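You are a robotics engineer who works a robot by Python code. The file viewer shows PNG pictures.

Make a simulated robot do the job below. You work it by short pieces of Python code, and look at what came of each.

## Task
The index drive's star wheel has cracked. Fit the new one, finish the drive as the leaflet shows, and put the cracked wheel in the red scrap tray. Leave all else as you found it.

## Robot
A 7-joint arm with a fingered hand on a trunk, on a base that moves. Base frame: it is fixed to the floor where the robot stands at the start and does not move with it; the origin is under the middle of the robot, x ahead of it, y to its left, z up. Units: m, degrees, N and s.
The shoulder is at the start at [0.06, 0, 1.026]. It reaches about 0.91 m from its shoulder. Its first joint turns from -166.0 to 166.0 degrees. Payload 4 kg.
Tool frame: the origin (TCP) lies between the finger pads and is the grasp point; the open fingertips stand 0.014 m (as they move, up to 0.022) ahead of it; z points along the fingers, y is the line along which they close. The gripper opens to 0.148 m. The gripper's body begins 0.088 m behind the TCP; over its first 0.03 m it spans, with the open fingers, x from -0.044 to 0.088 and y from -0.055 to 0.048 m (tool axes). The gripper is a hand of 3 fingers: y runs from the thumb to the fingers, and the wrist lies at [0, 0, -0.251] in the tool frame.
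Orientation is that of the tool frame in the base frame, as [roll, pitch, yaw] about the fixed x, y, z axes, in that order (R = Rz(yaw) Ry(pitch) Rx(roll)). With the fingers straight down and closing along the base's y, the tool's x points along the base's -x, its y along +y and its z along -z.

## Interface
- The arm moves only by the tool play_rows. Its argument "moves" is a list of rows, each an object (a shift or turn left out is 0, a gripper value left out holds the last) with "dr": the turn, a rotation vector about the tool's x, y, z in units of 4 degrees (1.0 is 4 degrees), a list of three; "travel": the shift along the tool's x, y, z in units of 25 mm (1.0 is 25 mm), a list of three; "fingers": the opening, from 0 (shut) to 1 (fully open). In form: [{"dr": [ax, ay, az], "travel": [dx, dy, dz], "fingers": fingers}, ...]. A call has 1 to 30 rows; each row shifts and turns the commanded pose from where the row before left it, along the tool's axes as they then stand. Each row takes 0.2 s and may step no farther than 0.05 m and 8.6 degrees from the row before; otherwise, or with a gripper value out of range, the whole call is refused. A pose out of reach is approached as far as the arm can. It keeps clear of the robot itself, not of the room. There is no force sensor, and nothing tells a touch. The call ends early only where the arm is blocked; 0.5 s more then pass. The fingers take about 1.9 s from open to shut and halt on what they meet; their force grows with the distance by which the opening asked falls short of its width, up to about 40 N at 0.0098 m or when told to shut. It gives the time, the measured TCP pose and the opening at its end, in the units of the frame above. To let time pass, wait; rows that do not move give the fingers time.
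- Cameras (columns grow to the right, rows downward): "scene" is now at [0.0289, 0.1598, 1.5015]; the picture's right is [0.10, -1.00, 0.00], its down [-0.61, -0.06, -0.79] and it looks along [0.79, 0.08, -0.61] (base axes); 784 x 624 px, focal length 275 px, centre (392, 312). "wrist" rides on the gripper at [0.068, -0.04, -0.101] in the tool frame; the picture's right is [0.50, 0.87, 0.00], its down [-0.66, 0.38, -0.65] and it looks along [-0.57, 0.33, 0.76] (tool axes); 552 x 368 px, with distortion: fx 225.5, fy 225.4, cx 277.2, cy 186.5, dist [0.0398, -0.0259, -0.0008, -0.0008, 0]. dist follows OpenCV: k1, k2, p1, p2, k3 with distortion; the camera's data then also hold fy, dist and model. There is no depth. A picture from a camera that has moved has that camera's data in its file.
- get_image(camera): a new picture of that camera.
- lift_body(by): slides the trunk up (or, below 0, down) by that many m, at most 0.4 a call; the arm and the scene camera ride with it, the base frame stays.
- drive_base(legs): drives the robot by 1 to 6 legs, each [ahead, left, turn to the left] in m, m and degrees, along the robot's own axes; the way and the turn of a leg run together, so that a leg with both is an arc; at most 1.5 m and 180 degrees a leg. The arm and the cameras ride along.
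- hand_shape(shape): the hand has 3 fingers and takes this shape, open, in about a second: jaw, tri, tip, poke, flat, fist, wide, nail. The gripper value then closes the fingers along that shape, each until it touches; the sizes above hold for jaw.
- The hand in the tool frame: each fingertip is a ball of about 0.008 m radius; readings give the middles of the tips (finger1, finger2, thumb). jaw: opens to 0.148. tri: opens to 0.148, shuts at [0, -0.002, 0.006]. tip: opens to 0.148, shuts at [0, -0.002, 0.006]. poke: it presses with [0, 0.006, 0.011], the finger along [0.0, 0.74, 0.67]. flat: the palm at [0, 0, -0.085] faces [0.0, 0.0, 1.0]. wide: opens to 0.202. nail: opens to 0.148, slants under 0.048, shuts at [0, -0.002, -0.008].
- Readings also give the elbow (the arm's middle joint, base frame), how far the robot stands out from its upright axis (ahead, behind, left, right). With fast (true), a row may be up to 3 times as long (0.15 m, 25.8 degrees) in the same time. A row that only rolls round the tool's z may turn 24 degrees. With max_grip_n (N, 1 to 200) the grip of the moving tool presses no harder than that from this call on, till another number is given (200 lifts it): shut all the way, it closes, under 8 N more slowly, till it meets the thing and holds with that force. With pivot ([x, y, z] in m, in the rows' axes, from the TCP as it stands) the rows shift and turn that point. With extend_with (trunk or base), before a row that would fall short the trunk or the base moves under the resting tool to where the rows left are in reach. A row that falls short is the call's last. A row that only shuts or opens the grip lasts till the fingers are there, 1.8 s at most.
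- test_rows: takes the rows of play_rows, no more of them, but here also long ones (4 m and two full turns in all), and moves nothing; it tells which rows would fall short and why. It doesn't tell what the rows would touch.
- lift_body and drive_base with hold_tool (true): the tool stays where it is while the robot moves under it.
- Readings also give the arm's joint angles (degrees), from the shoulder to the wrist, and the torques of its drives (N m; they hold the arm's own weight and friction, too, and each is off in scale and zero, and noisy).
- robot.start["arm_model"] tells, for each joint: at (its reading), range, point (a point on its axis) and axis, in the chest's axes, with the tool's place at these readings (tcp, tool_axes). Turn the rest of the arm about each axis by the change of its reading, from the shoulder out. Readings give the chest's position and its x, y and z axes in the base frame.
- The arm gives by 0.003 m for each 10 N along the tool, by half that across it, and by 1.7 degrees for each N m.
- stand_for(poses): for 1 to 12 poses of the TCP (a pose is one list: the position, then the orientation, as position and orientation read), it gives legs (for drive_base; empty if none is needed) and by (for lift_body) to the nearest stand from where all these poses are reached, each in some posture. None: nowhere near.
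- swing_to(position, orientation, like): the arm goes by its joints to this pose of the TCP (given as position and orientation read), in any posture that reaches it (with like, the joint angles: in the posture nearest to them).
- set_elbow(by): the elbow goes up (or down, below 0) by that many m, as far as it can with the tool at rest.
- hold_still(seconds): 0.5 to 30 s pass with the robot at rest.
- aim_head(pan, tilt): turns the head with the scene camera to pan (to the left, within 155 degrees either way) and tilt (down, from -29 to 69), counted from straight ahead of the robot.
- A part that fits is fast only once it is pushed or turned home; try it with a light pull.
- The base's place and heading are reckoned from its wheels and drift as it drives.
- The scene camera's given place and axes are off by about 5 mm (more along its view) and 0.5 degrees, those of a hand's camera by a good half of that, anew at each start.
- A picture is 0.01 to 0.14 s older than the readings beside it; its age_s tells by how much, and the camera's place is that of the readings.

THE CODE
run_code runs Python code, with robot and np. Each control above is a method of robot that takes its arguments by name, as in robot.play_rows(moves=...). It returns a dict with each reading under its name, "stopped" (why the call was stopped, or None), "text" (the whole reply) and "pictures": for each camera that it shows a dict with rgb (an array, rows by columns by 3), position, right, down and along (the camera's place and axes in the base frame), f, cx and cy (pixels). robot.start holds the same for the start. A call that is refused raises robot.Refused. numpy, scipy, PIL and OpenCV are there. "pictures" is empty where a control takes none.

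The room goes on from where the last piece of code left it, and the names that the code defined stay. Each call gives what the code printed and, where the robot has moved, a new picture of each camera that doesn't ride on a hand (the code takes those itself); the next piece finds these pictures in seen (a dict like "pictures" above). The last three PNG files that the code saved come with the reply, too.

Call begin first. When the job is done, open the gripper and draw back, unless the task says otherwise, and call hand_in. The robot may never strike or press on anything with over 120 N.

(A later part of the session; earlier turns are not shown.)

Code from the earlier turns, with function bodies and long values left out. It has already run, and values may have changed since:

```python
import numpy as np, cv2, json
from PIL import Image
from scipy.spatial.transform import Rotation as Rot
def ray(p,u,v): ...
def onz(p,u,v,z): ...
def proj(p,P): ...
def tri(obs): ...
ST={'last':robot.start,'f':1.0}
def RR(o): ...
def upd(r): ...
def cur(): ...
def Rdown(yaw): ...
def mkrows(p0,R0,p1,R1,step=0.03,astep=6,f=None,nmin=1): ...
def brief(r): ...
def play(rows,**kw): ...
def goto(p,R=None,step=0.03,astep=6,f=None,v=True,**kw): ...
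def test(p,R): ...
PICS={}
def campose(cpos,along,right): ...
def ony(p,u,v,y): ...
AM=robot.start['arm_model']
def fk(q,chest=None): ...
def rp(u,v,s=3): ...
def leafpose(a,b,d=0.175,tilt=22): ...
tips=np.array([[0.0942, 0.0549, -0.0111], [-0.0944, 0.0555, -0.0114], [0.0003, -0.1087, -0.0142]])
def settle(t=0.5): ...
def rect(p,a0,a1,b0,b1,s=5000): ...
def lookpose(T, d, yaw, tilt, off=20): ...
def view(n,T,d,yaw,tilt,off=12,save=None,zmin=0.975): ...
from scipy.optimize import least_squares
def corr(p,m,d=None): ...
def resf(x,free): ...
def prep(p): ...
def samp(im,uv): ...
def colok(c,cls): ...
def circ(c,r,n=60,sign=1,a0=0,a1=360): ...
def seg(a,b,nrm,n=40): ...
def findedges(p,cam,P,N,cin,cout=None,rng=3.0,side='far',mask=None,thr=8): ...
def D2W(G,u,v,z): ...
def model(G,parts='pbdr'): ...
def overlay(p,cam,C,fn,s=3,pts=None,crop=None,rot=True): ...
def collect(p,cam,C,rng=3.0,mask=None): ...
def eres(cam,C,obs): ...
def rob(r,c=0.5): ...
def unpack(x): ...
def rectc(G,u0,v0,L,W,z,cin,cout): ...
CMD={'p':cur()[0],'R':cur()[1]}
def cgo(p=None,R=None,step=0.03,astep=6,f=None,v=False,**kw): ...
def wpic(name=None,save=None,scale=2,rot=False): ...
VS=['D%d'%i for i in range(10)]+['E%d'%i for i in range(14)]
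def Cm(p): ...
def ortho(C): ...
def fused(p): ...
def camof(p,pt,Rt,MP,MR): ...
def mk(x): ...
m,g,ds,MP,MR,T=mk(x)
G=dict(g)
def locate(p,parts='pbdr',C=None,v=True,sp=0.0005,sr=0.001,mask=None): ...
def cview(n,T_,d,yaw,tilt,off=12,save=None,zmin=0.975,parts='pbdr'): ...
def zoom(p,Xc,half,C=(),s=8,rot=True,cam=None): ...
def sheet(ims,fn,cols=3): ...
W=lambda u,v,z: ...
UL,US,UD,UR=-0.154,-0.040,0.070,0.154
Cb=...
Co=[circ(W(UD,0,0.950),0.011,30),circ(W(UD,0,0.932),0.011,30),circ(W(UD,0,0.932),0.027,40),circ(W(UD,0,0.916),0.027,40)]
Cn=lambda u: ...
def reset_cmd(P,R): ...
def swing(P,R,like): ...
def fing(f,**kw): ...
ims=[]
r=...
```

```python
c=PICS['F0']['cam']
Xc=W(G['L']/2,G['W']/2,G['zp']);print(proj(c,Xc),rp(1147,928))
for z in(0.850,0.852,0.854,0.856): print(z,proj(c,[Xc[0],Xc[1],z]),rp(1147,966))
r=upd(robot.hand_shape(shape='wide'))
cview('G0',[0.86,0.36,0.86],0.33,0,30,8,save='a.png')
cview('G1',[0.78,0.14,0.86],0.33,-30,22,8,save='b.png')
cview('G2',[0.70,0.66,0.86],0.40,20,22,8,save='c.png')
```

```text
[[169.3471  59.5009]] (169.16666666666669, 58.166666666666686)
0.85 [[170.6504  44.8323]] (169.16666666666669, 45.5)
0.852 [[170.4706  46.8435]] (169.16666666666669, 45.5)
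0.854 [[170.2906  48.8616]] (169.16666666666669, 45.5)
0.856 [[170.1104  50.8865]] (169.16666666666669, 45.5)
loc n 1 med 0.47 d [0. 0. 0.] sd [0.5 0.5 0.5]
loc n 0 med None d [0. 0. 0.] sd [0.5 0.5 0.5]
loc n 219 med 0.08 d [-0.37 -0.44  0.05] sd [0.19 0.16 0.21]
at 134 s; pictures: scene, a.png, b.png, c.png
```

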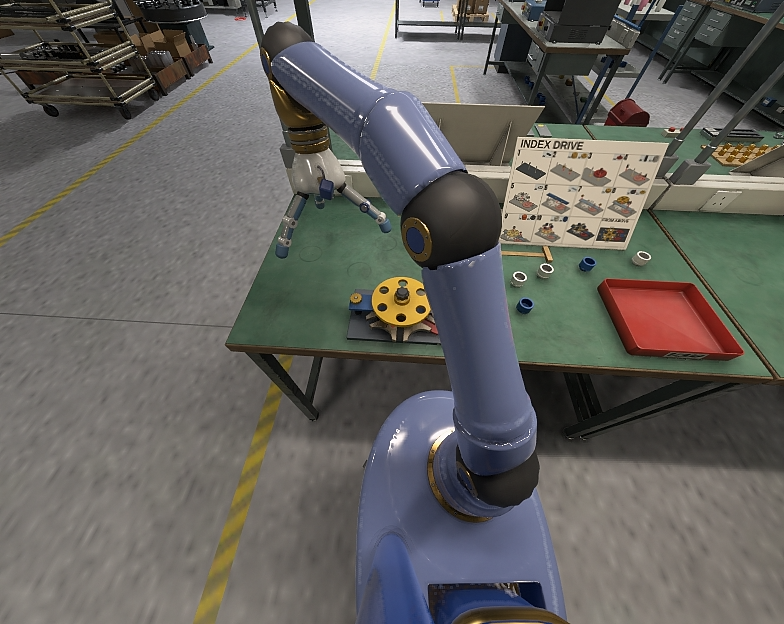

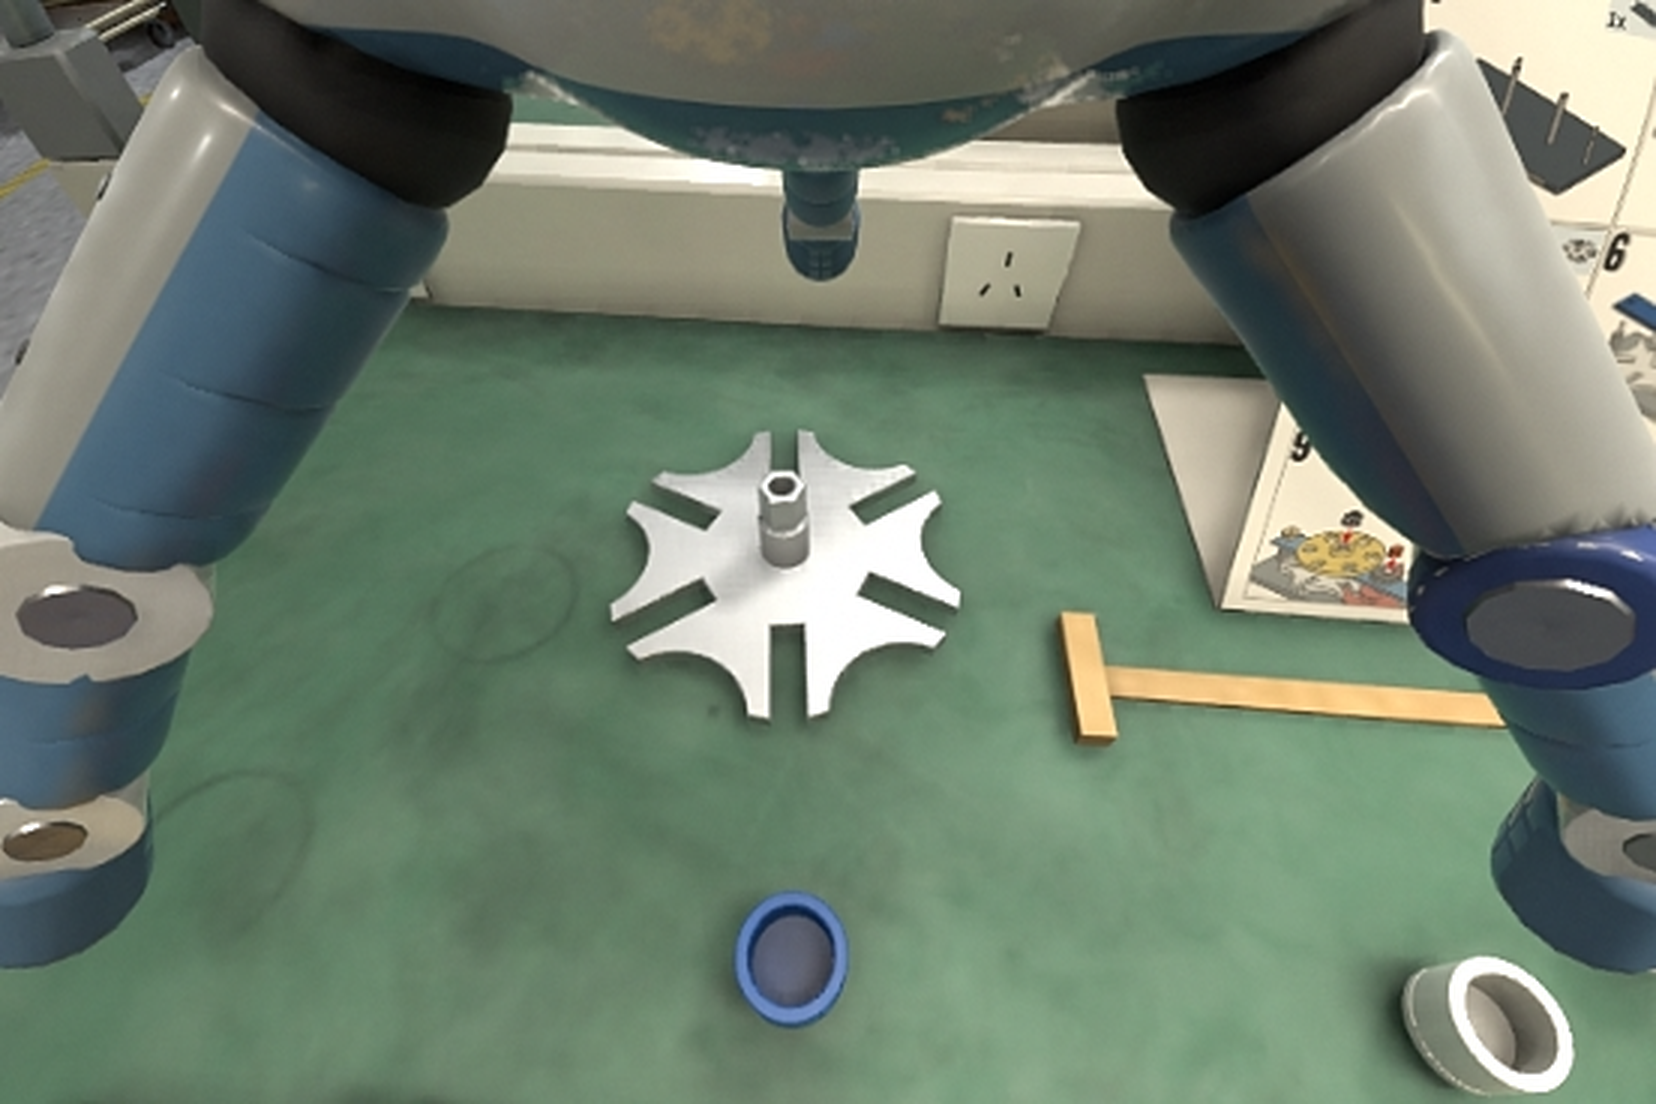

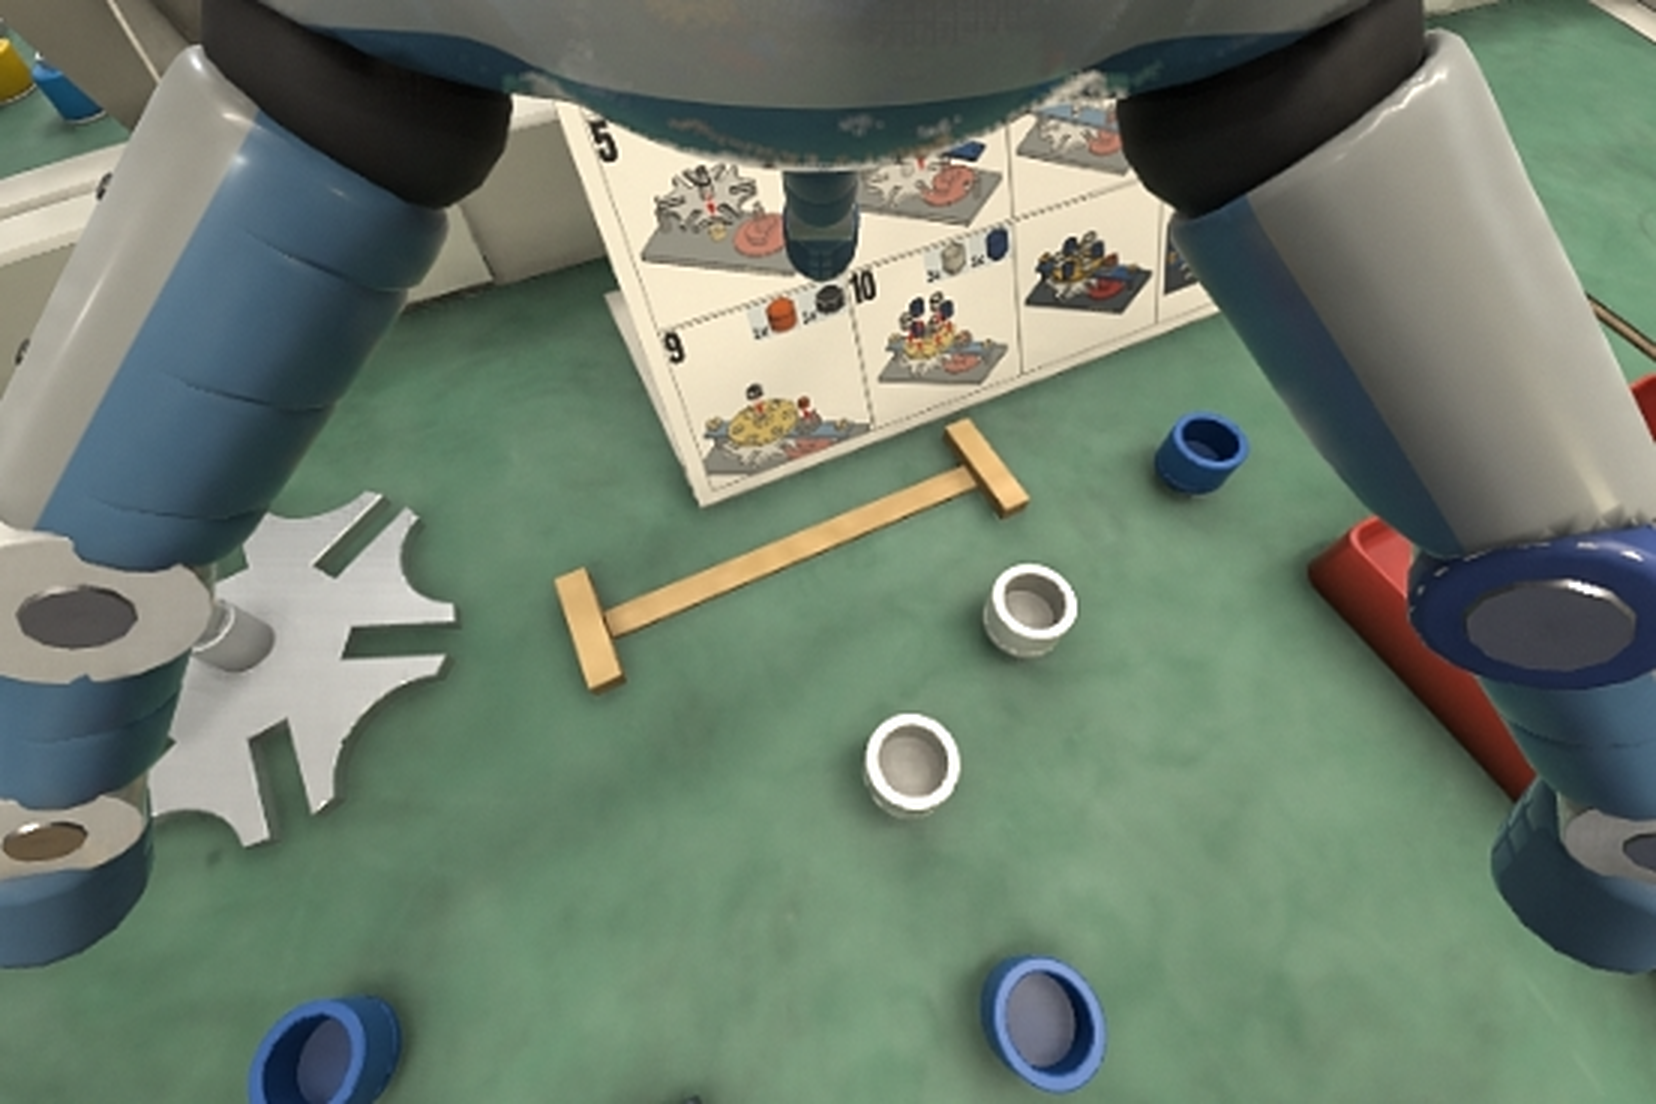

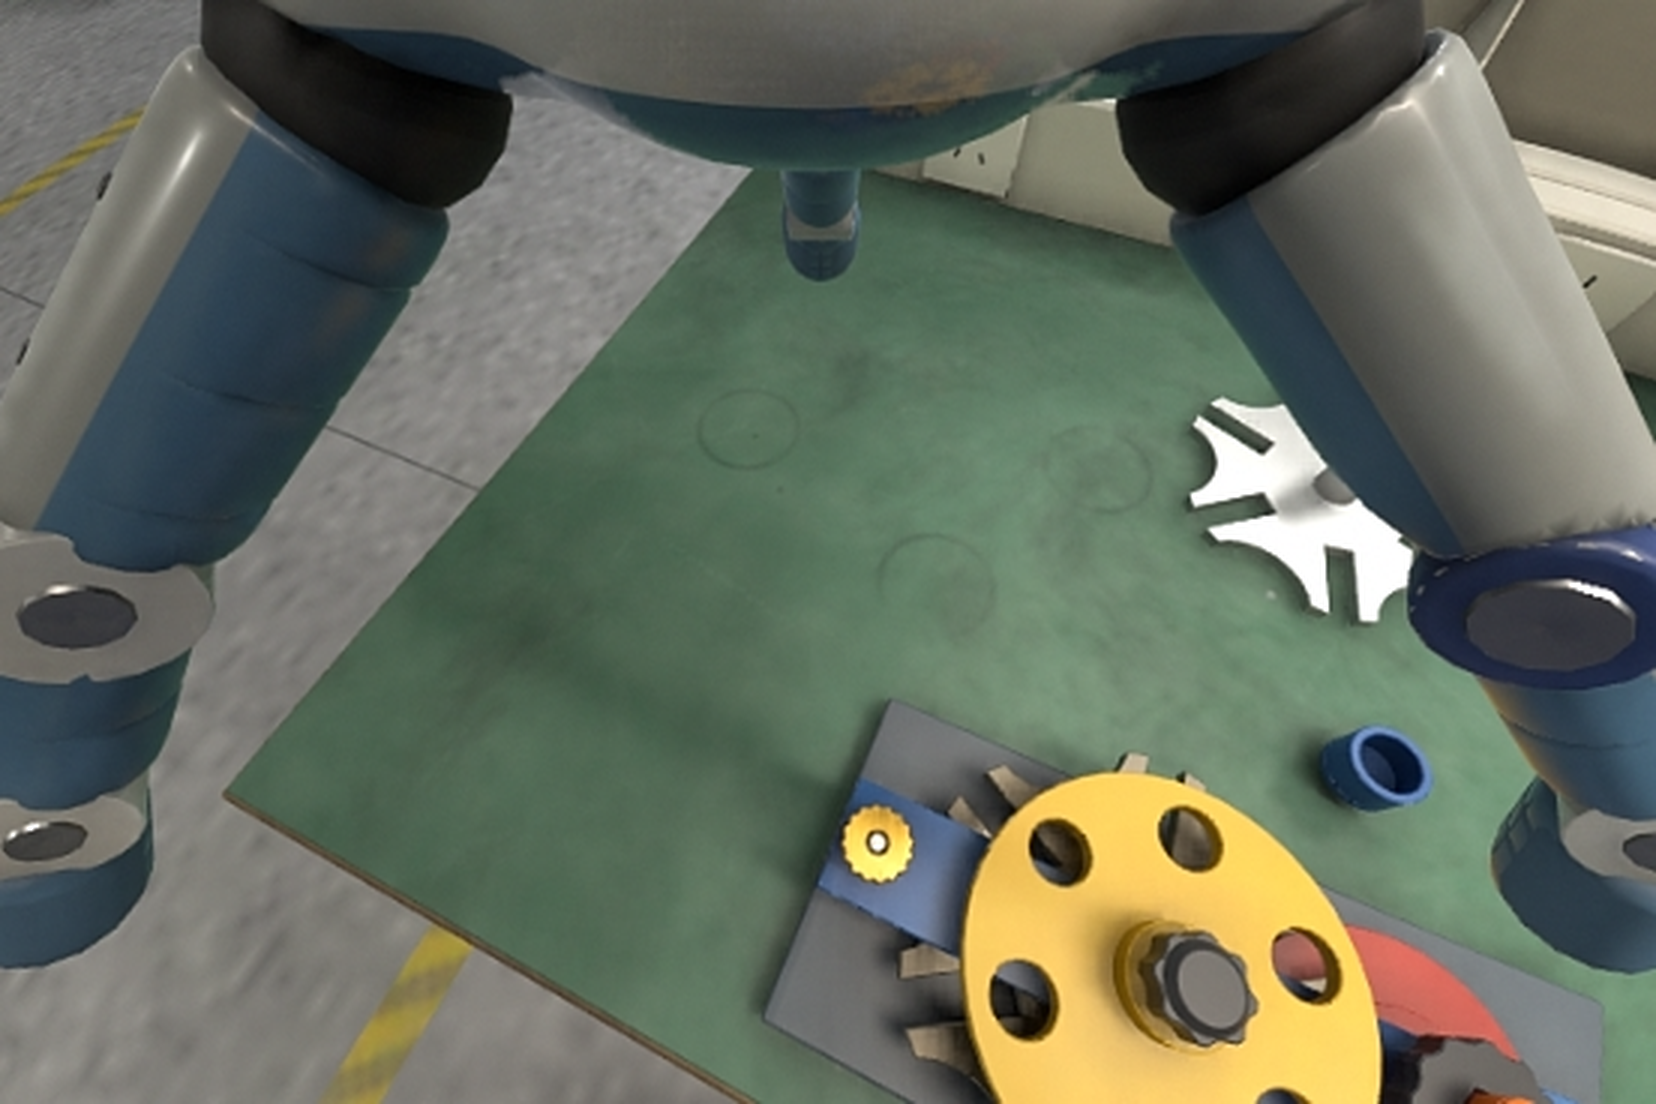

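```python
def T3(**o): 
    X,res=tri([(PICS[n]['cam'],*rp(*uv)) for n,uv in o.items()]);return X,res
print('restL back-left',T3(G0=(1061,613),G1=(555,578),D1=(1140,331),D5=(761,315)))
print('restL front-left',T3(G0=(1081,738),G1=(591,688),D1=(1156,397)))
print('restL front-right',T3(G0=(1117,738),G1=(624,677),D1=(1184,398)))
print('restR',onz(PICS['G1']['cam'],*rp(946,427),0.864),onz(PICS['G1']['cam'],*rp(968,419),0.864),onz(PICS['G1']['cam'],*rp(1008,510),0.864),onz(PICS['G1']['cam'],*rp(1029,499),0.864))
print('star top',T3(G0=(782,486),D1=(933,229),D5=(548,298),F0=(1302,594)))
print('star slot end',T3(G0=(772,624),G1=(288,718),D1=(923,343),G2=(1328,547)))
print('star tip',T3(G0=(809,716),G1=(269,839),D1=(959,389),G2=(1361,620)))
print('cupA',T3(G0=(792,959),D0=(993,417),D1=(980,475),D5=(761,466),D7=(586,585),G2=(1391,766)))
print('cupB blue',T3(G1=(1050,1024),D5=(1155,386),D7=(804,425)))
print('cupC white',T3(G1=(913,761),D5=(1032,322),D7=(690,419),G0=(1510,1024)))
print('cupD white',T3(G1=(1035,601),D5=(1062,264),D7=(671,384)))
print('cupE blue',T3(G1=(1210,437),D5=(1120,202),D7=(671,342)))
print('leaf corner',T3(G0=(1222,607),G1=(703,505),D7=(470,459)))
print('table corner',T3(G2=(224,793),D2=(431,311)))
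print('dot',T3(G0=(714,710),G1=(214,857),G2=(1271,594)))
for P in([0.82,0.125,0.89],[0.915,0.38,0.90],[0.62,0.78,0.88],[0.76,0.55,0.88],[0.6,-0.2,0.9]):
    print(P,test(P,Rdown(110))[:230])
```

```text
restL back-left (array([0.8777, 0.2414, 0.8607]), [[-0.5, 0.3], [-0.1, -0.4], [0.3, -0.1], [0.1, 0.1]])
restL front-left (array([0.8155, 0.2462, 0.8576]), [[0.3, 0.8], [0.1, -0.4], [-0.4, -0.2]])
restL front-right (array([0.8138, 0.2307, 0.8584]), [[-0.1, -0.4], [0.3, 0.4], [-0.0, -0.1]])
restR [0.8586 0.0145 0.864 ] [0.8572 0.0002 0.864 ] [0.7955 0.0187 0.864 ] [0.7956 0.0047 0.864 ]
star top (array([0.916 , 0.3809, 0.9102]), [[0.5, 0.2], [-0.2, 0.0], [-0.2, -0.3], [-0.1, 0.1]])
star slot end (array([0.8785, 0.381 , 0.8481]), [[-3.5, 0.8], [4.6, -1.7], [-1.0, -1.2], [1.8, 0.6]])
star tip (array([0.8149, 0.3711, 0.8699]), [[4.1, -2.0], [-5.6, 2.3], [0.9, 2.2], [-1.7, -0.7]])
cupA (array([0.7284, 0.37  , 0.8815]), [[0.4, 1.3], [0.1, -0.9], [-0.5, -0.1], [0.1, -0.5], [-0.0, 0.8], [0.4, 0.5]])
cupB blue (array([0.6152, 0.1465, 0.8803]), [[0.9, 1.0], [-0.3, -0.3], [-0.1, 0.3]])
cupC white (array([0.7103, 0.1388, 0.8816]), [[0.3, 0.2], [0.0, -0.3], [-0.0, 0.1], [-0.5, -0.0]])
cupD white (array([0.7431, 0.0488, 0.8802]), [[0.3, 0.3], [-0.0, -0.5], [-0.0, 0.3]])
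cupE blue (array([ 0.7725, -0.094 ,  0.8783]), [[-0.2, -0.5], [-0.4, -0.4], [0.7, 0.3]])
leaf corner (array([0.889 , 0.1566, 0.8518]), [[0.6, 0.8], [0.4, 0.6], [-1.1, -0.2]])
table corner (array([0.5158, 0.9346, 0.8459]), [[-0.3, 0.3], [0.3, -0.0]])
dot (array([0.8296, 0.4111, 0.8491]), [[0.3, 0.0], [-0.2, 0.1], [-0.1, -0.0]])
[0.82, 0.125, 0.89] every row is in reach
fingertips at the last pose, as now bent (base frame): [[0.841, 0.232, 0.902], [0.908, 0.054, 0.903], [0.721, 0.088, 0.904]]
[0.915, 0.38, 0.9] would fall short: row 5 (row 5: the arm is stretched; short by 0.088 m and 12.0 degrees; no clear posture reaches the last pose from here; it does with the base 0.1 m ahead and 0.0 to the left; it does with the tool turned by [10.
[0.62, 0.78, 0.88] every row is in reach
fingertips at the last pose, as now bent (base frame): [[0.639, 0.887, 0.891], [0.706, 0.709, 0.892], [0.519, 0.742, 0.894]]
[0.76, 0.55, 0.88] every row is in reach
fingertips at the last pose, as now bent (base frame): [[0.78, 0.657, 0.892], [0.846, 0.479, 0.893], [0.659, 0.513, 0.894]]
[0.6, -0.2, 0.9] would fall short: row 9 (row 9: the arm is stretched; short by 0.036 m and 3.0 degrees; no clear posture reaches the last pose from here; it does with the base 0.0 m ahead and -0.1 to the left; it does with the tool turned by [-13
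at 134 s; pictures: scene
```

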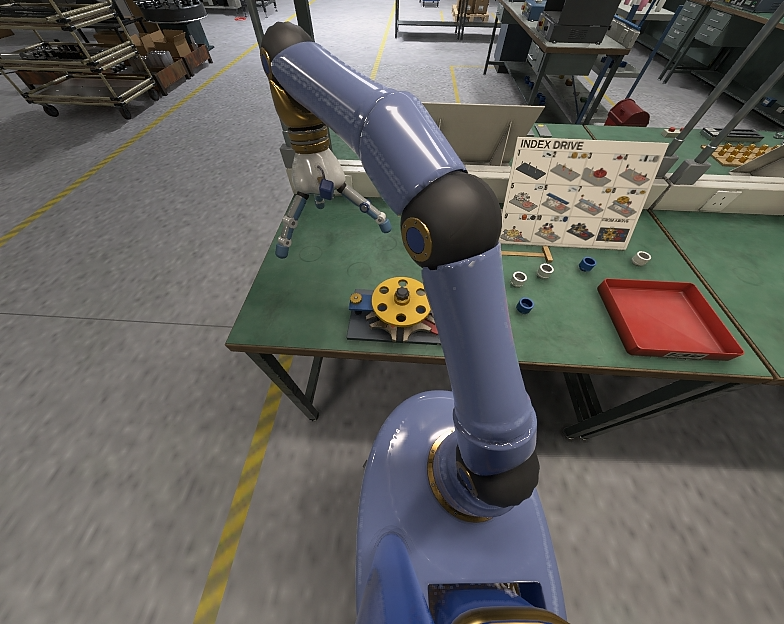

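```python
ZT=0.850
SH=lambda:np.array(ST['last']['chest position'])[:2]+[0.06,0]
def head(P): d=np.array(P)[:2]-SH();return np.degrees(np.arctan2(d[1],d[0]))
BIAS={'p':np.zeros(3),'r':np.zeros(3)}   # true = cmd + bias
TGT={}
def go(P=None,R=None,**kw):
    P=TGT['p'] if P is None else np.array(P,float);R=TGT['R'] if R is None else R
    if not isinstance(R,Rot): R=Rdown(R)
    TGT['p'],TGT['R']=P,R
    return cgo(P-BIAS['p'],Rot.from_rotvec(-BIAS['r'])*R,**kw)
def err(p):
    P,R=p['T'];return P-TGT['p'],(R*TGT['R'].inv()).as_rotvec()
def look(name=None,parts='pbdr',v=True,**kw):
    settle();p=wpic(name);locate(p,parts,v=False,**kw);e,er=err(p)
    if v: print('look n',sum(len(o[1]) for o in p['obs']),'err mm',(e*1e3).round(2),'deg',np.degrees(er).round(2),'w',ST['last']['grip_width'],'tq',ST['last']['joint torques'])
    return p
def servo(parts='pbdr',n=3,tol=0.00035,gain=0.8,name=None):
    for i in range(n):
        p=look(name,parts);e,er=err(p)
        if (np.abs(e).max()<tol and np.degrees(np.abs(er)).max()<0.25) or i==n-1: return p
        BIAS['p']=BIAS['p']+gain*e;BIAS['r']=BIAS['r']+gain*er*0.7
        go()
def big(p,fn,s=3,crop=None):
    im=p['rgb']
    if crop: im=im[crop[1]:crop[3],crop[0]:crop[2]]
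    Image.fromarray(cv2.resize(np.ascontiguousarray(im[::-1,::-1]),None,fx=s,fy=s,interpolation=cv2.INTER_CUBIC)).save(fn)
r=upd(robot.hand_shape(shape='tri'))
go(W(US,0,1.06),100,step=0.04,astep=8,f=0.36)
go(W(US,0,1.0),-20,step=0.04,astep=8)
print(ST['last']['joint angles'])
p=servo()
big(p,'a.png')
```

```text
[-23.7, 6.8, -5.4, 108.4, 0.6, 64.7, 128.2]
look n 192 err mm [ 0.84  0.4  -0.14] deg [-0.08 -0.02 -0.17] w 0.0534 tq [-0.11, -10.3, 0.24, -6.36, -0.05, -0.03, -0.04]
look n 193 err mm [-0.15  0.51 -0.35] deg [-0.08 -0.03 -0.16] w 0.0534 tq [-0.18, -9.97, 0.26, -6.49, -0.02, -0.05, 0.01]
look n 193 err mm [-0.16 -0.4   0.41] deg [-0.08 -0.08 -0.13] w 0.0534 tq [-0.13, -9.94, 0.07, -6.45, -0.04, -0.05, 0.01]
at 143 s; pictures: scene, a.png
```

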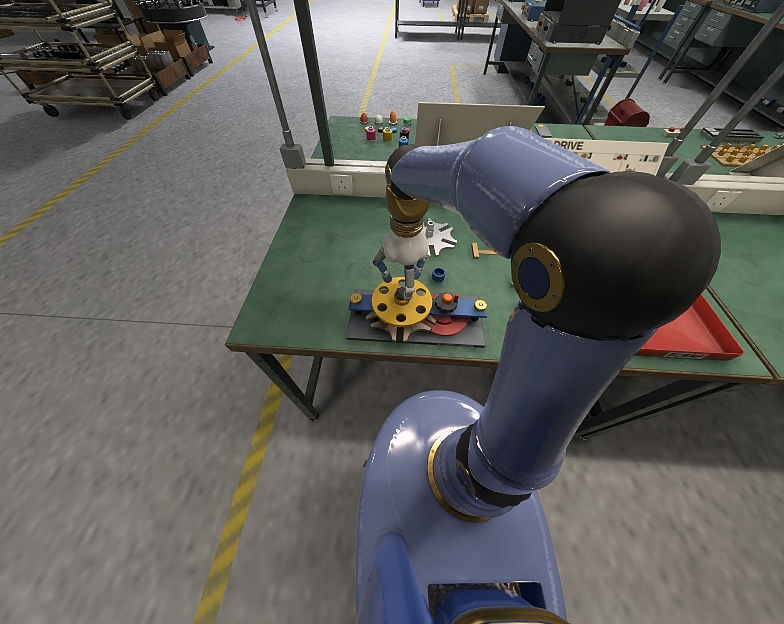

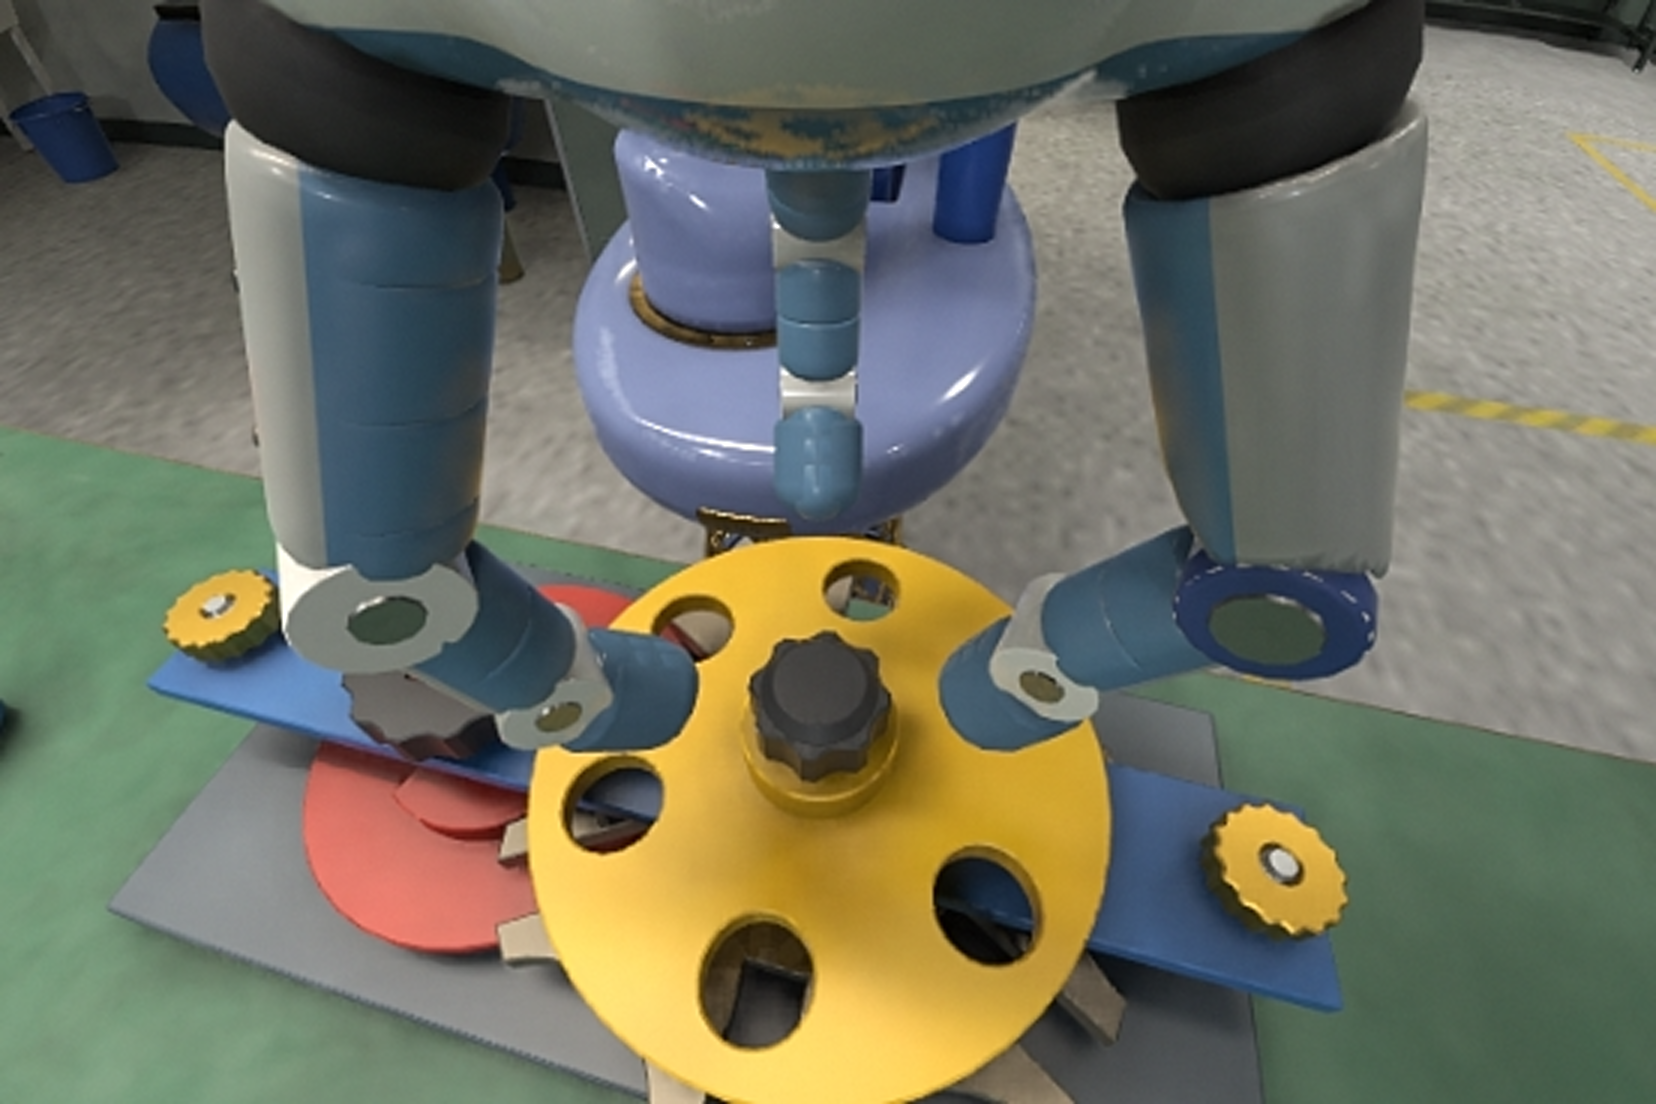

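```python
go(W(US,0,0.9605),step=0.01)
p=servo(n=2)
big(p,'a.png',5,(130,20,430,230))
r=fing(0.0,max_grip_n=30)
p=look('bn0');print(ST['last']['fingertips'])
big(p,'b.png',5,(130,20,430,230))
```

```text
look n 184 err mm [-0.  0. -0.] deg [-0.05 -0.01 -0.14] w 0.0534 tq [-0.16, -10.63, 0.08, -6.07, 0.0, -0.01, 0.03]
look n 187 err mm [ 0.11 -0.02 -0.38] deg [-0.06 -0.   -0.13] w 0.0292 tq [-0.26, -12.58, 0.12, -7.93, 0.03, -0.19, 0.01]
[[0.019, 0.0115, 0.0056], [-0.0189, 0.011, 0.0045], [0.0, -0.0205, 0.0052]]
at 148 s; pictures: scene, a.png, b.png
```

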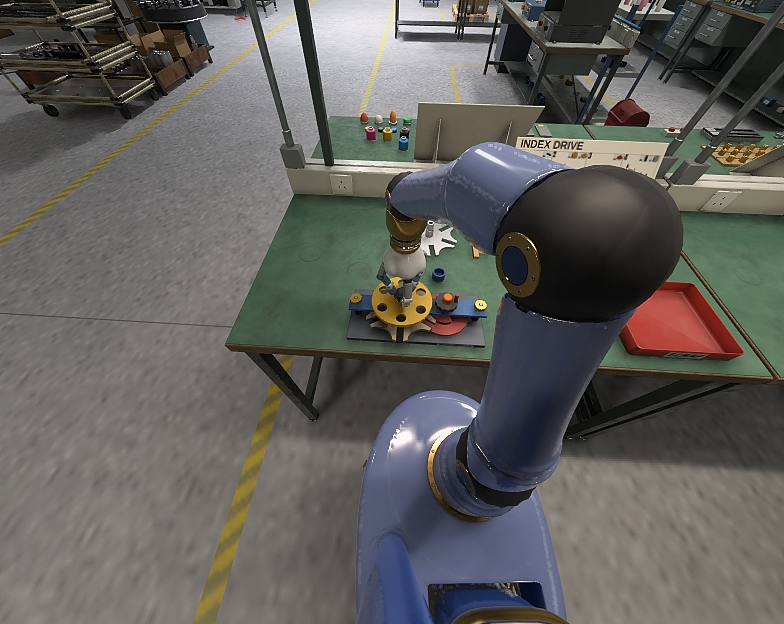

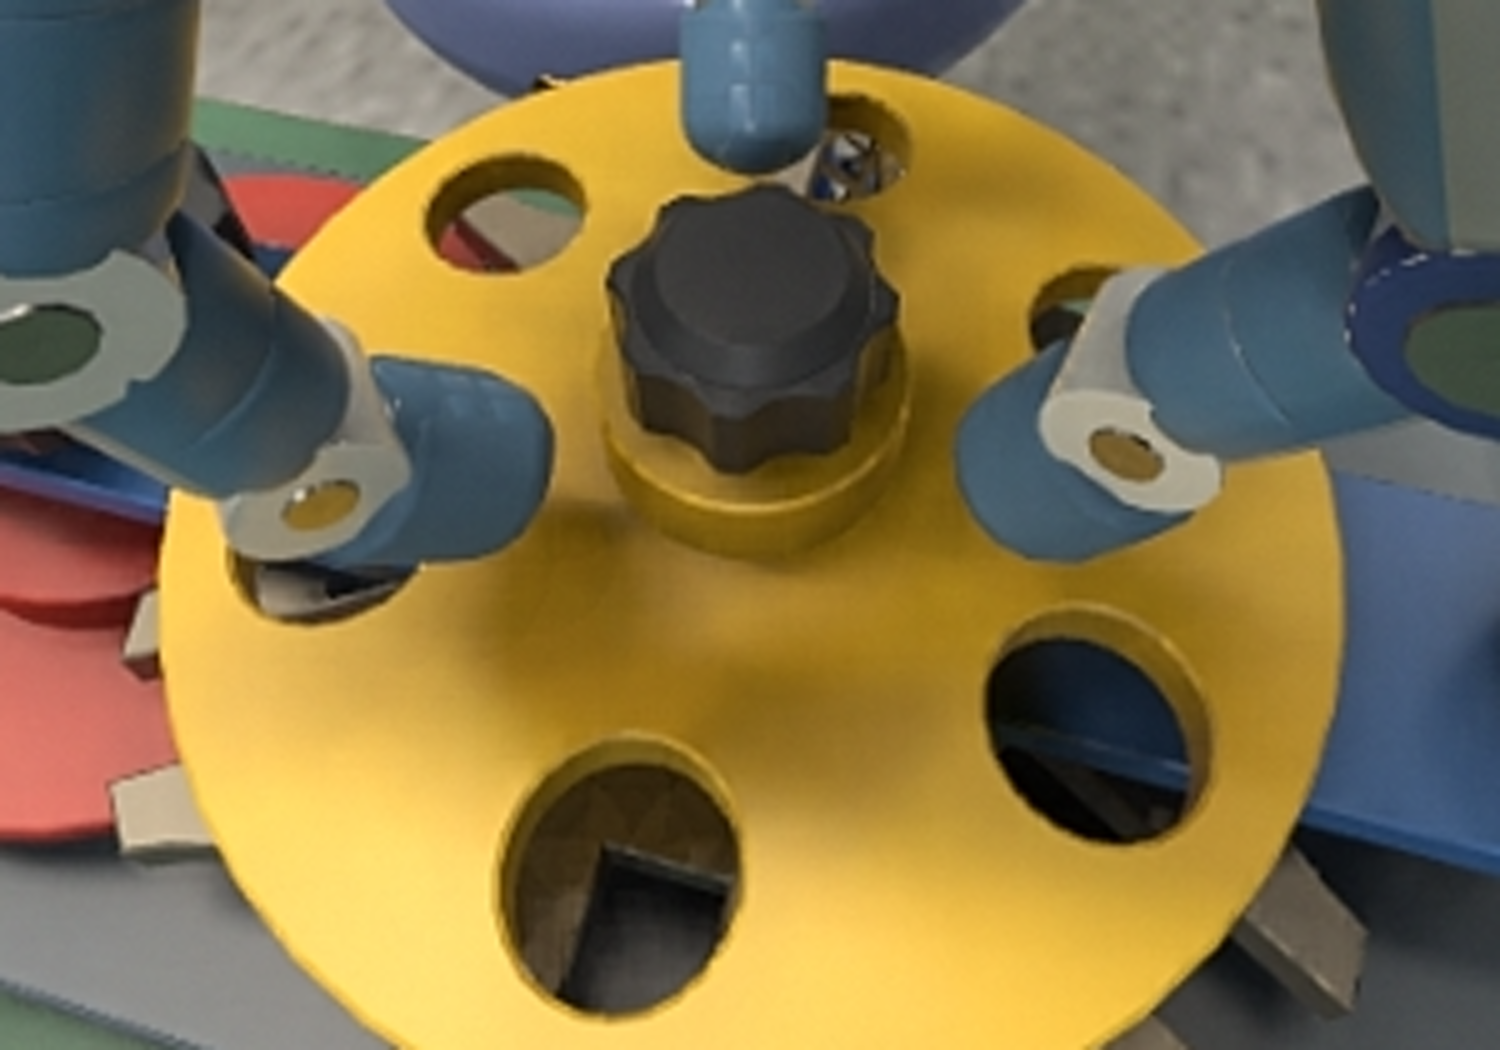

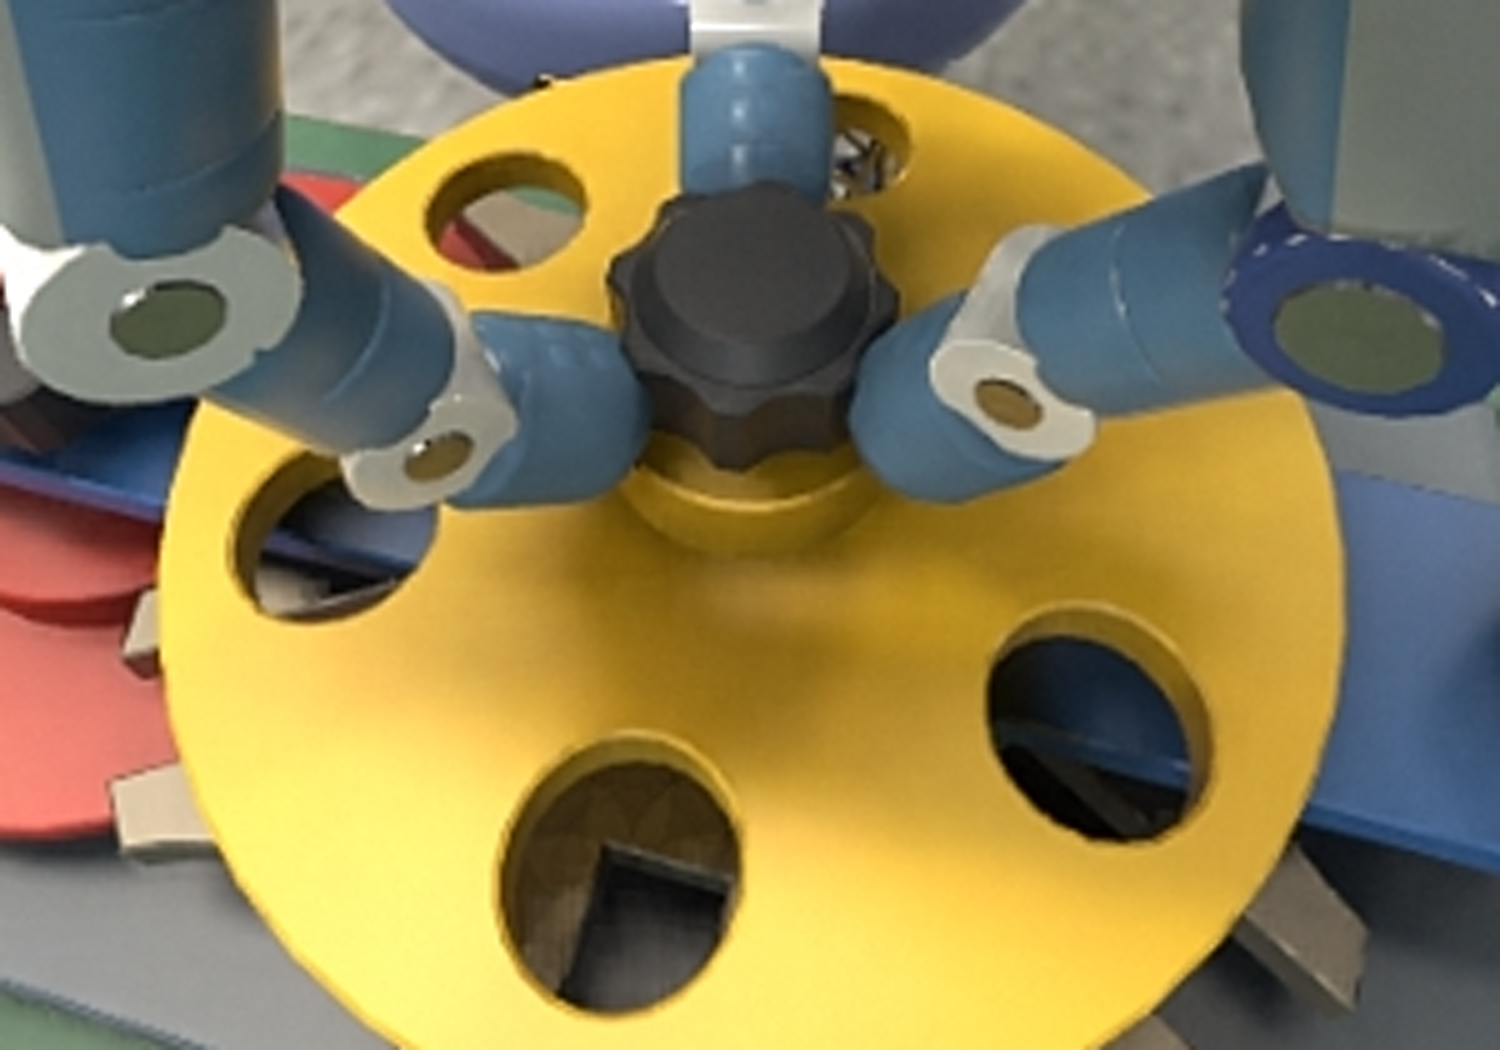

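```python
def Jac(rd):
    p,R,pts=fk(rd['joint angles'],rd);q=rd['joint angles'];T=np.eye(3);J=np.zeros((6,7));Rc=np.array(rd['chest axes']).T
    for i in range(7):
        a=np.array(AM['axis'][i],float);a/=np.linalg.norm(a);aw=Rc@T@a
        J[:3,i]=np.cross(aw,p-pts[i]);J[3:,i]=aw
        T=T@Rot.from_rotvec(a*np.radians(q[i]-AM['at'][i])).as_matrix()
    return J
TSD=np.array([0.12,0.15,0.12,0.1,0.04,0.04,0.025])
def wrench(rd,tq0):
    # force and z-torque that the hand exerts on things
    J=Jac(rd);A=J.T[:,[0,1,2,5]];d=np.array(rd['joint torques'])-np.array(tq0)
    return np.linalg.lstsq(A/TSD[:,None],d/TSD,rcond=None)[0]
TQ0=[-0.16,-10.63,0.08,-6.07,0.0,-0.01,0.02]
print(wrench(ST['last'],TQ0))
def yaw_of(R): 
    x=R.apply([1,0,0]);return np.degrees(np.arctan2(x[1],x[0]))
def turn(deg,dz=0,astep=6):
    P0=TGT['p'].copy();R0=TGT['R'];n=int(np.ceil(abs(deg)/150))
    for i in range(1,n+1):
        r=go(P0+[0,0,dz*i/n],Rot.from_euler('z',deg*i/n,degrees=True)*R0,astep=astep)
        if r['stopped']: break
    return r
ims=[PICS['bn0']['rgb'][60:190,200:360][::-1,::-1]]
for d in(4,4,6,10,20):
    turn(d,astep=2);p=look();print(wrench(ST['last'],TQ0));ims.append(p['rgb'][60:190,200:360][::-1,::-1])
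def up(ims,s=3): return [cv2.resize(np.ascontiguousarray(i),None,fx=s,fy=s,interpolation=cv2.INTER_CUBIC) for i in ims]
sheet(up(ims),'a.png')
```

```text
[0.6718 0.408  5.1714 0.011 ]
look n 182 err mm [ 0.12 -0.44 -0.4 ] deg [-0.08 -0.08 -0.23] w 0.0291 tq [-0.68, -12.66, 0.69, -7.25, 0.12, 0.4, -0.11]
[-1.8082  0.4832  5.8605  0.1376]
look n 224 err mm [ 0.34 -0.61 -0.53] deg [ 0.08 -0.07 -0.44] w 0.0291 tq [-1.13, -12.68, 1.12, -6.59, 0.19, 0.62, -0.29]
[-2.977   0.8641  5.419   0.3139]
look n 233 err mm [-0.09 -0.27 -0.55] deg [-0.12 -0.03 -0.59] w 0.0291 tq [-0.65, -12.53, 0.82, -7.05, 0.07, 0.42, -0.23]
[-1.8904  0.4092  5.4221  0.2495]
look n 214 err mm [-1.25 -0.43 -0.36] deg [-0.15 -0.01 -0.15] w 0.0288 tq [0.72, -12.55, -0.55, -9.87, -0.36, -1.09, -0.01]
[ 4.9227 -0.2453  5.7199  0.0177]
look n 147 err mm [-0.3  -0.35 -0.23] deg [ 0.08 -0.17  0.12] w 0.0296 tq [-0.06, -11.39, 0.3, -7.25, -0.03, -0.19, -0.04]
[0.7891 0.2665 2.4433 0.0601]
at 156 s; pictures: scene, a.png
```

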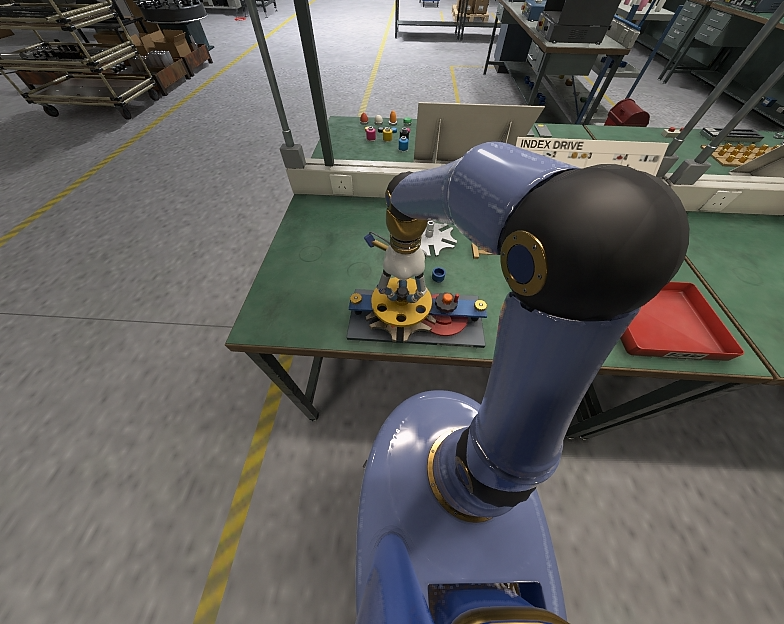

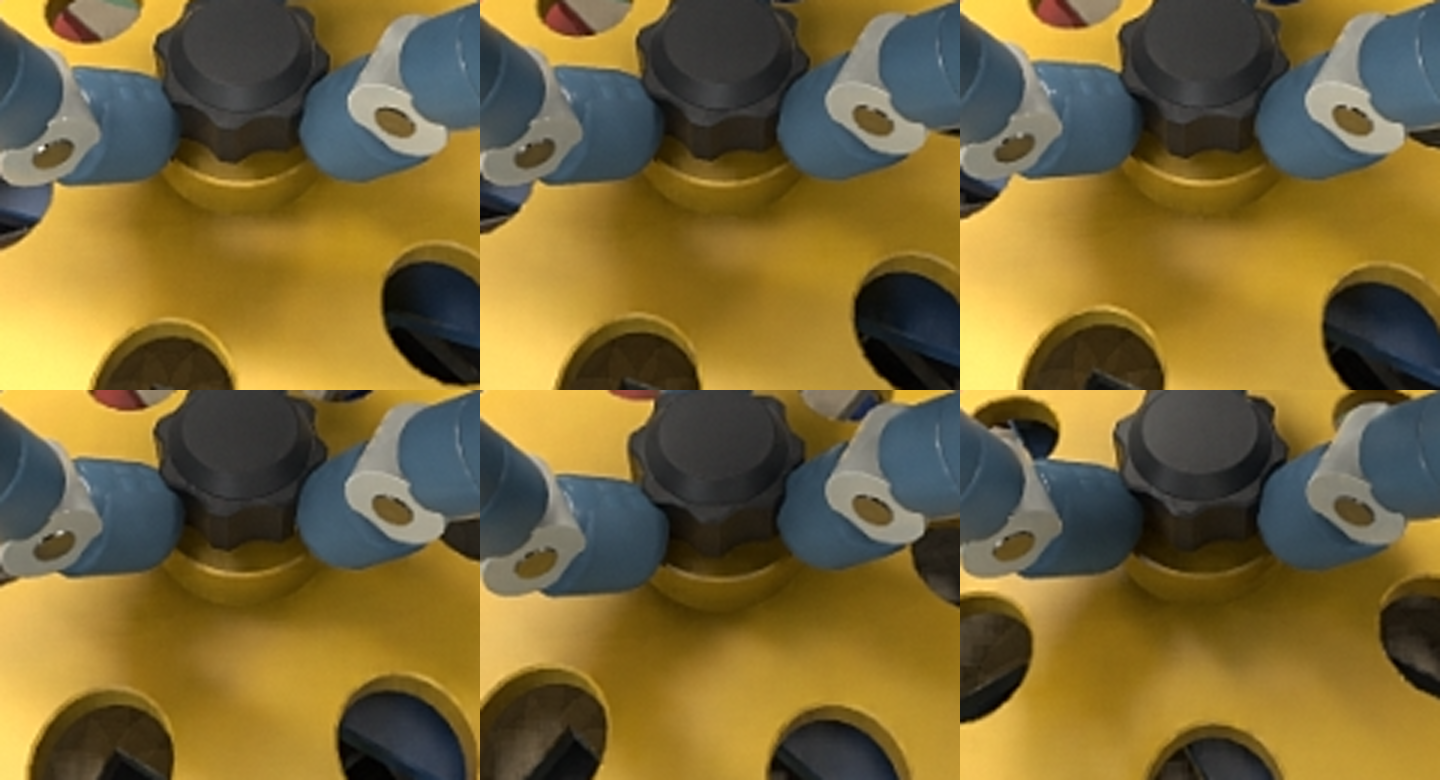

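```python
ims=[]
def crop(p): return p['rgb'][80:210,200:360][::-1,::-1]
for d in(56,55,55,55):
    turn(d,dz=d/360*0.0015);p=look();print(round(yaw_of(TGT['R'])),ST['last']['joint angles'][6],wrench(ST['last'],TQ0),ST['last']['fingertips']);ims.append(crop(p))
fing(0.33);p=look('bn1');ims.append(crop(p));print(wrench(ST['last'],TQ0))
sheet(up(ims),'a.png')
def nutC(dz): return [circ(W(US,0,0.963+dz),0.0108,30),circ(W(US,0,0.943),0.019,40)]
sheet([zoom(PICS['bn0'],W(US,0,0.955),40,nutC(0)),zoom(p,W(US,0,0.955),40,nutC(0))],'b.png')
```

```text
look n 152 err mm [-0.42 -0.6  -0.21] deg [ 0.25 -0.21 -0.07] w 0.0296 tq [-0.45, -11.29, 0.45, -7.35, 0.07, -0.24, 0.0]
80 29.1 [0.8228 0.8658 2.3485 0.0326] [[0.0191, 0.0114, 0.0063], [-0.0187, 0.0118, 0.0053], [0.0, -0.0205, 0.0052]]
look n 167 err mm [-0.14 -0.88 -0.14] deg [ 0.3   0.1  -0.02] w 0.0286 tq [-0.02, -11.58, 0.53, -6.87, -0.05, -0.18, 0.01]
135 -25.2 [0.5807 0.2345 2.1284 0.0274] [[0.0192, 0.0095, 0.0063], [-0.0187, 0.0118, 0.0053], [-0.0001, -0.021, 0.0051]]
look n 163 err mm [ 0.31 -1.05 -0.32] deg [ 0.01  0.29 -0.41] w 0.0287 tq [-0.21, -11.16, 0.7, -6.91, -0.04, -0.15, 0.01]
-170 -78.6 [0.5183 0.4578 1.7697 0.0395] [[0.0192, 0.0095, 0.0063], [-0.0187, 0.0118, 0.0053], [-0.0001, -0.021, 0.0051]]
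look n 151 err mm [ 0.85 -0.81 -0.35] deg [-0.04  0.36 -0.1 ] w 0.0289 tq [-0.66, -11.6, 1.5, -7.11, 0.28, -0.21, 0.0]
-115 -133.8 [0.1225 1.9559 2.6452 0.0511] [[0.019, 0.0115, 0.0064], [-0.0187, 0.0118, 0.0053], [-0.0001, -0.021, 0.0051]]
look n 144 err mm [ 0.18 -0.35 -0.17] deg [ 0.09  0.3  -0.19] w 0.0493 tq [-0.19, -10.45, 0.68, -6.21, -0.05, 0.01, 0.03]
[-0.0535  0.2092  0.108   0.0244]
at 170 s; pictures: scene, a.png, b.png
```

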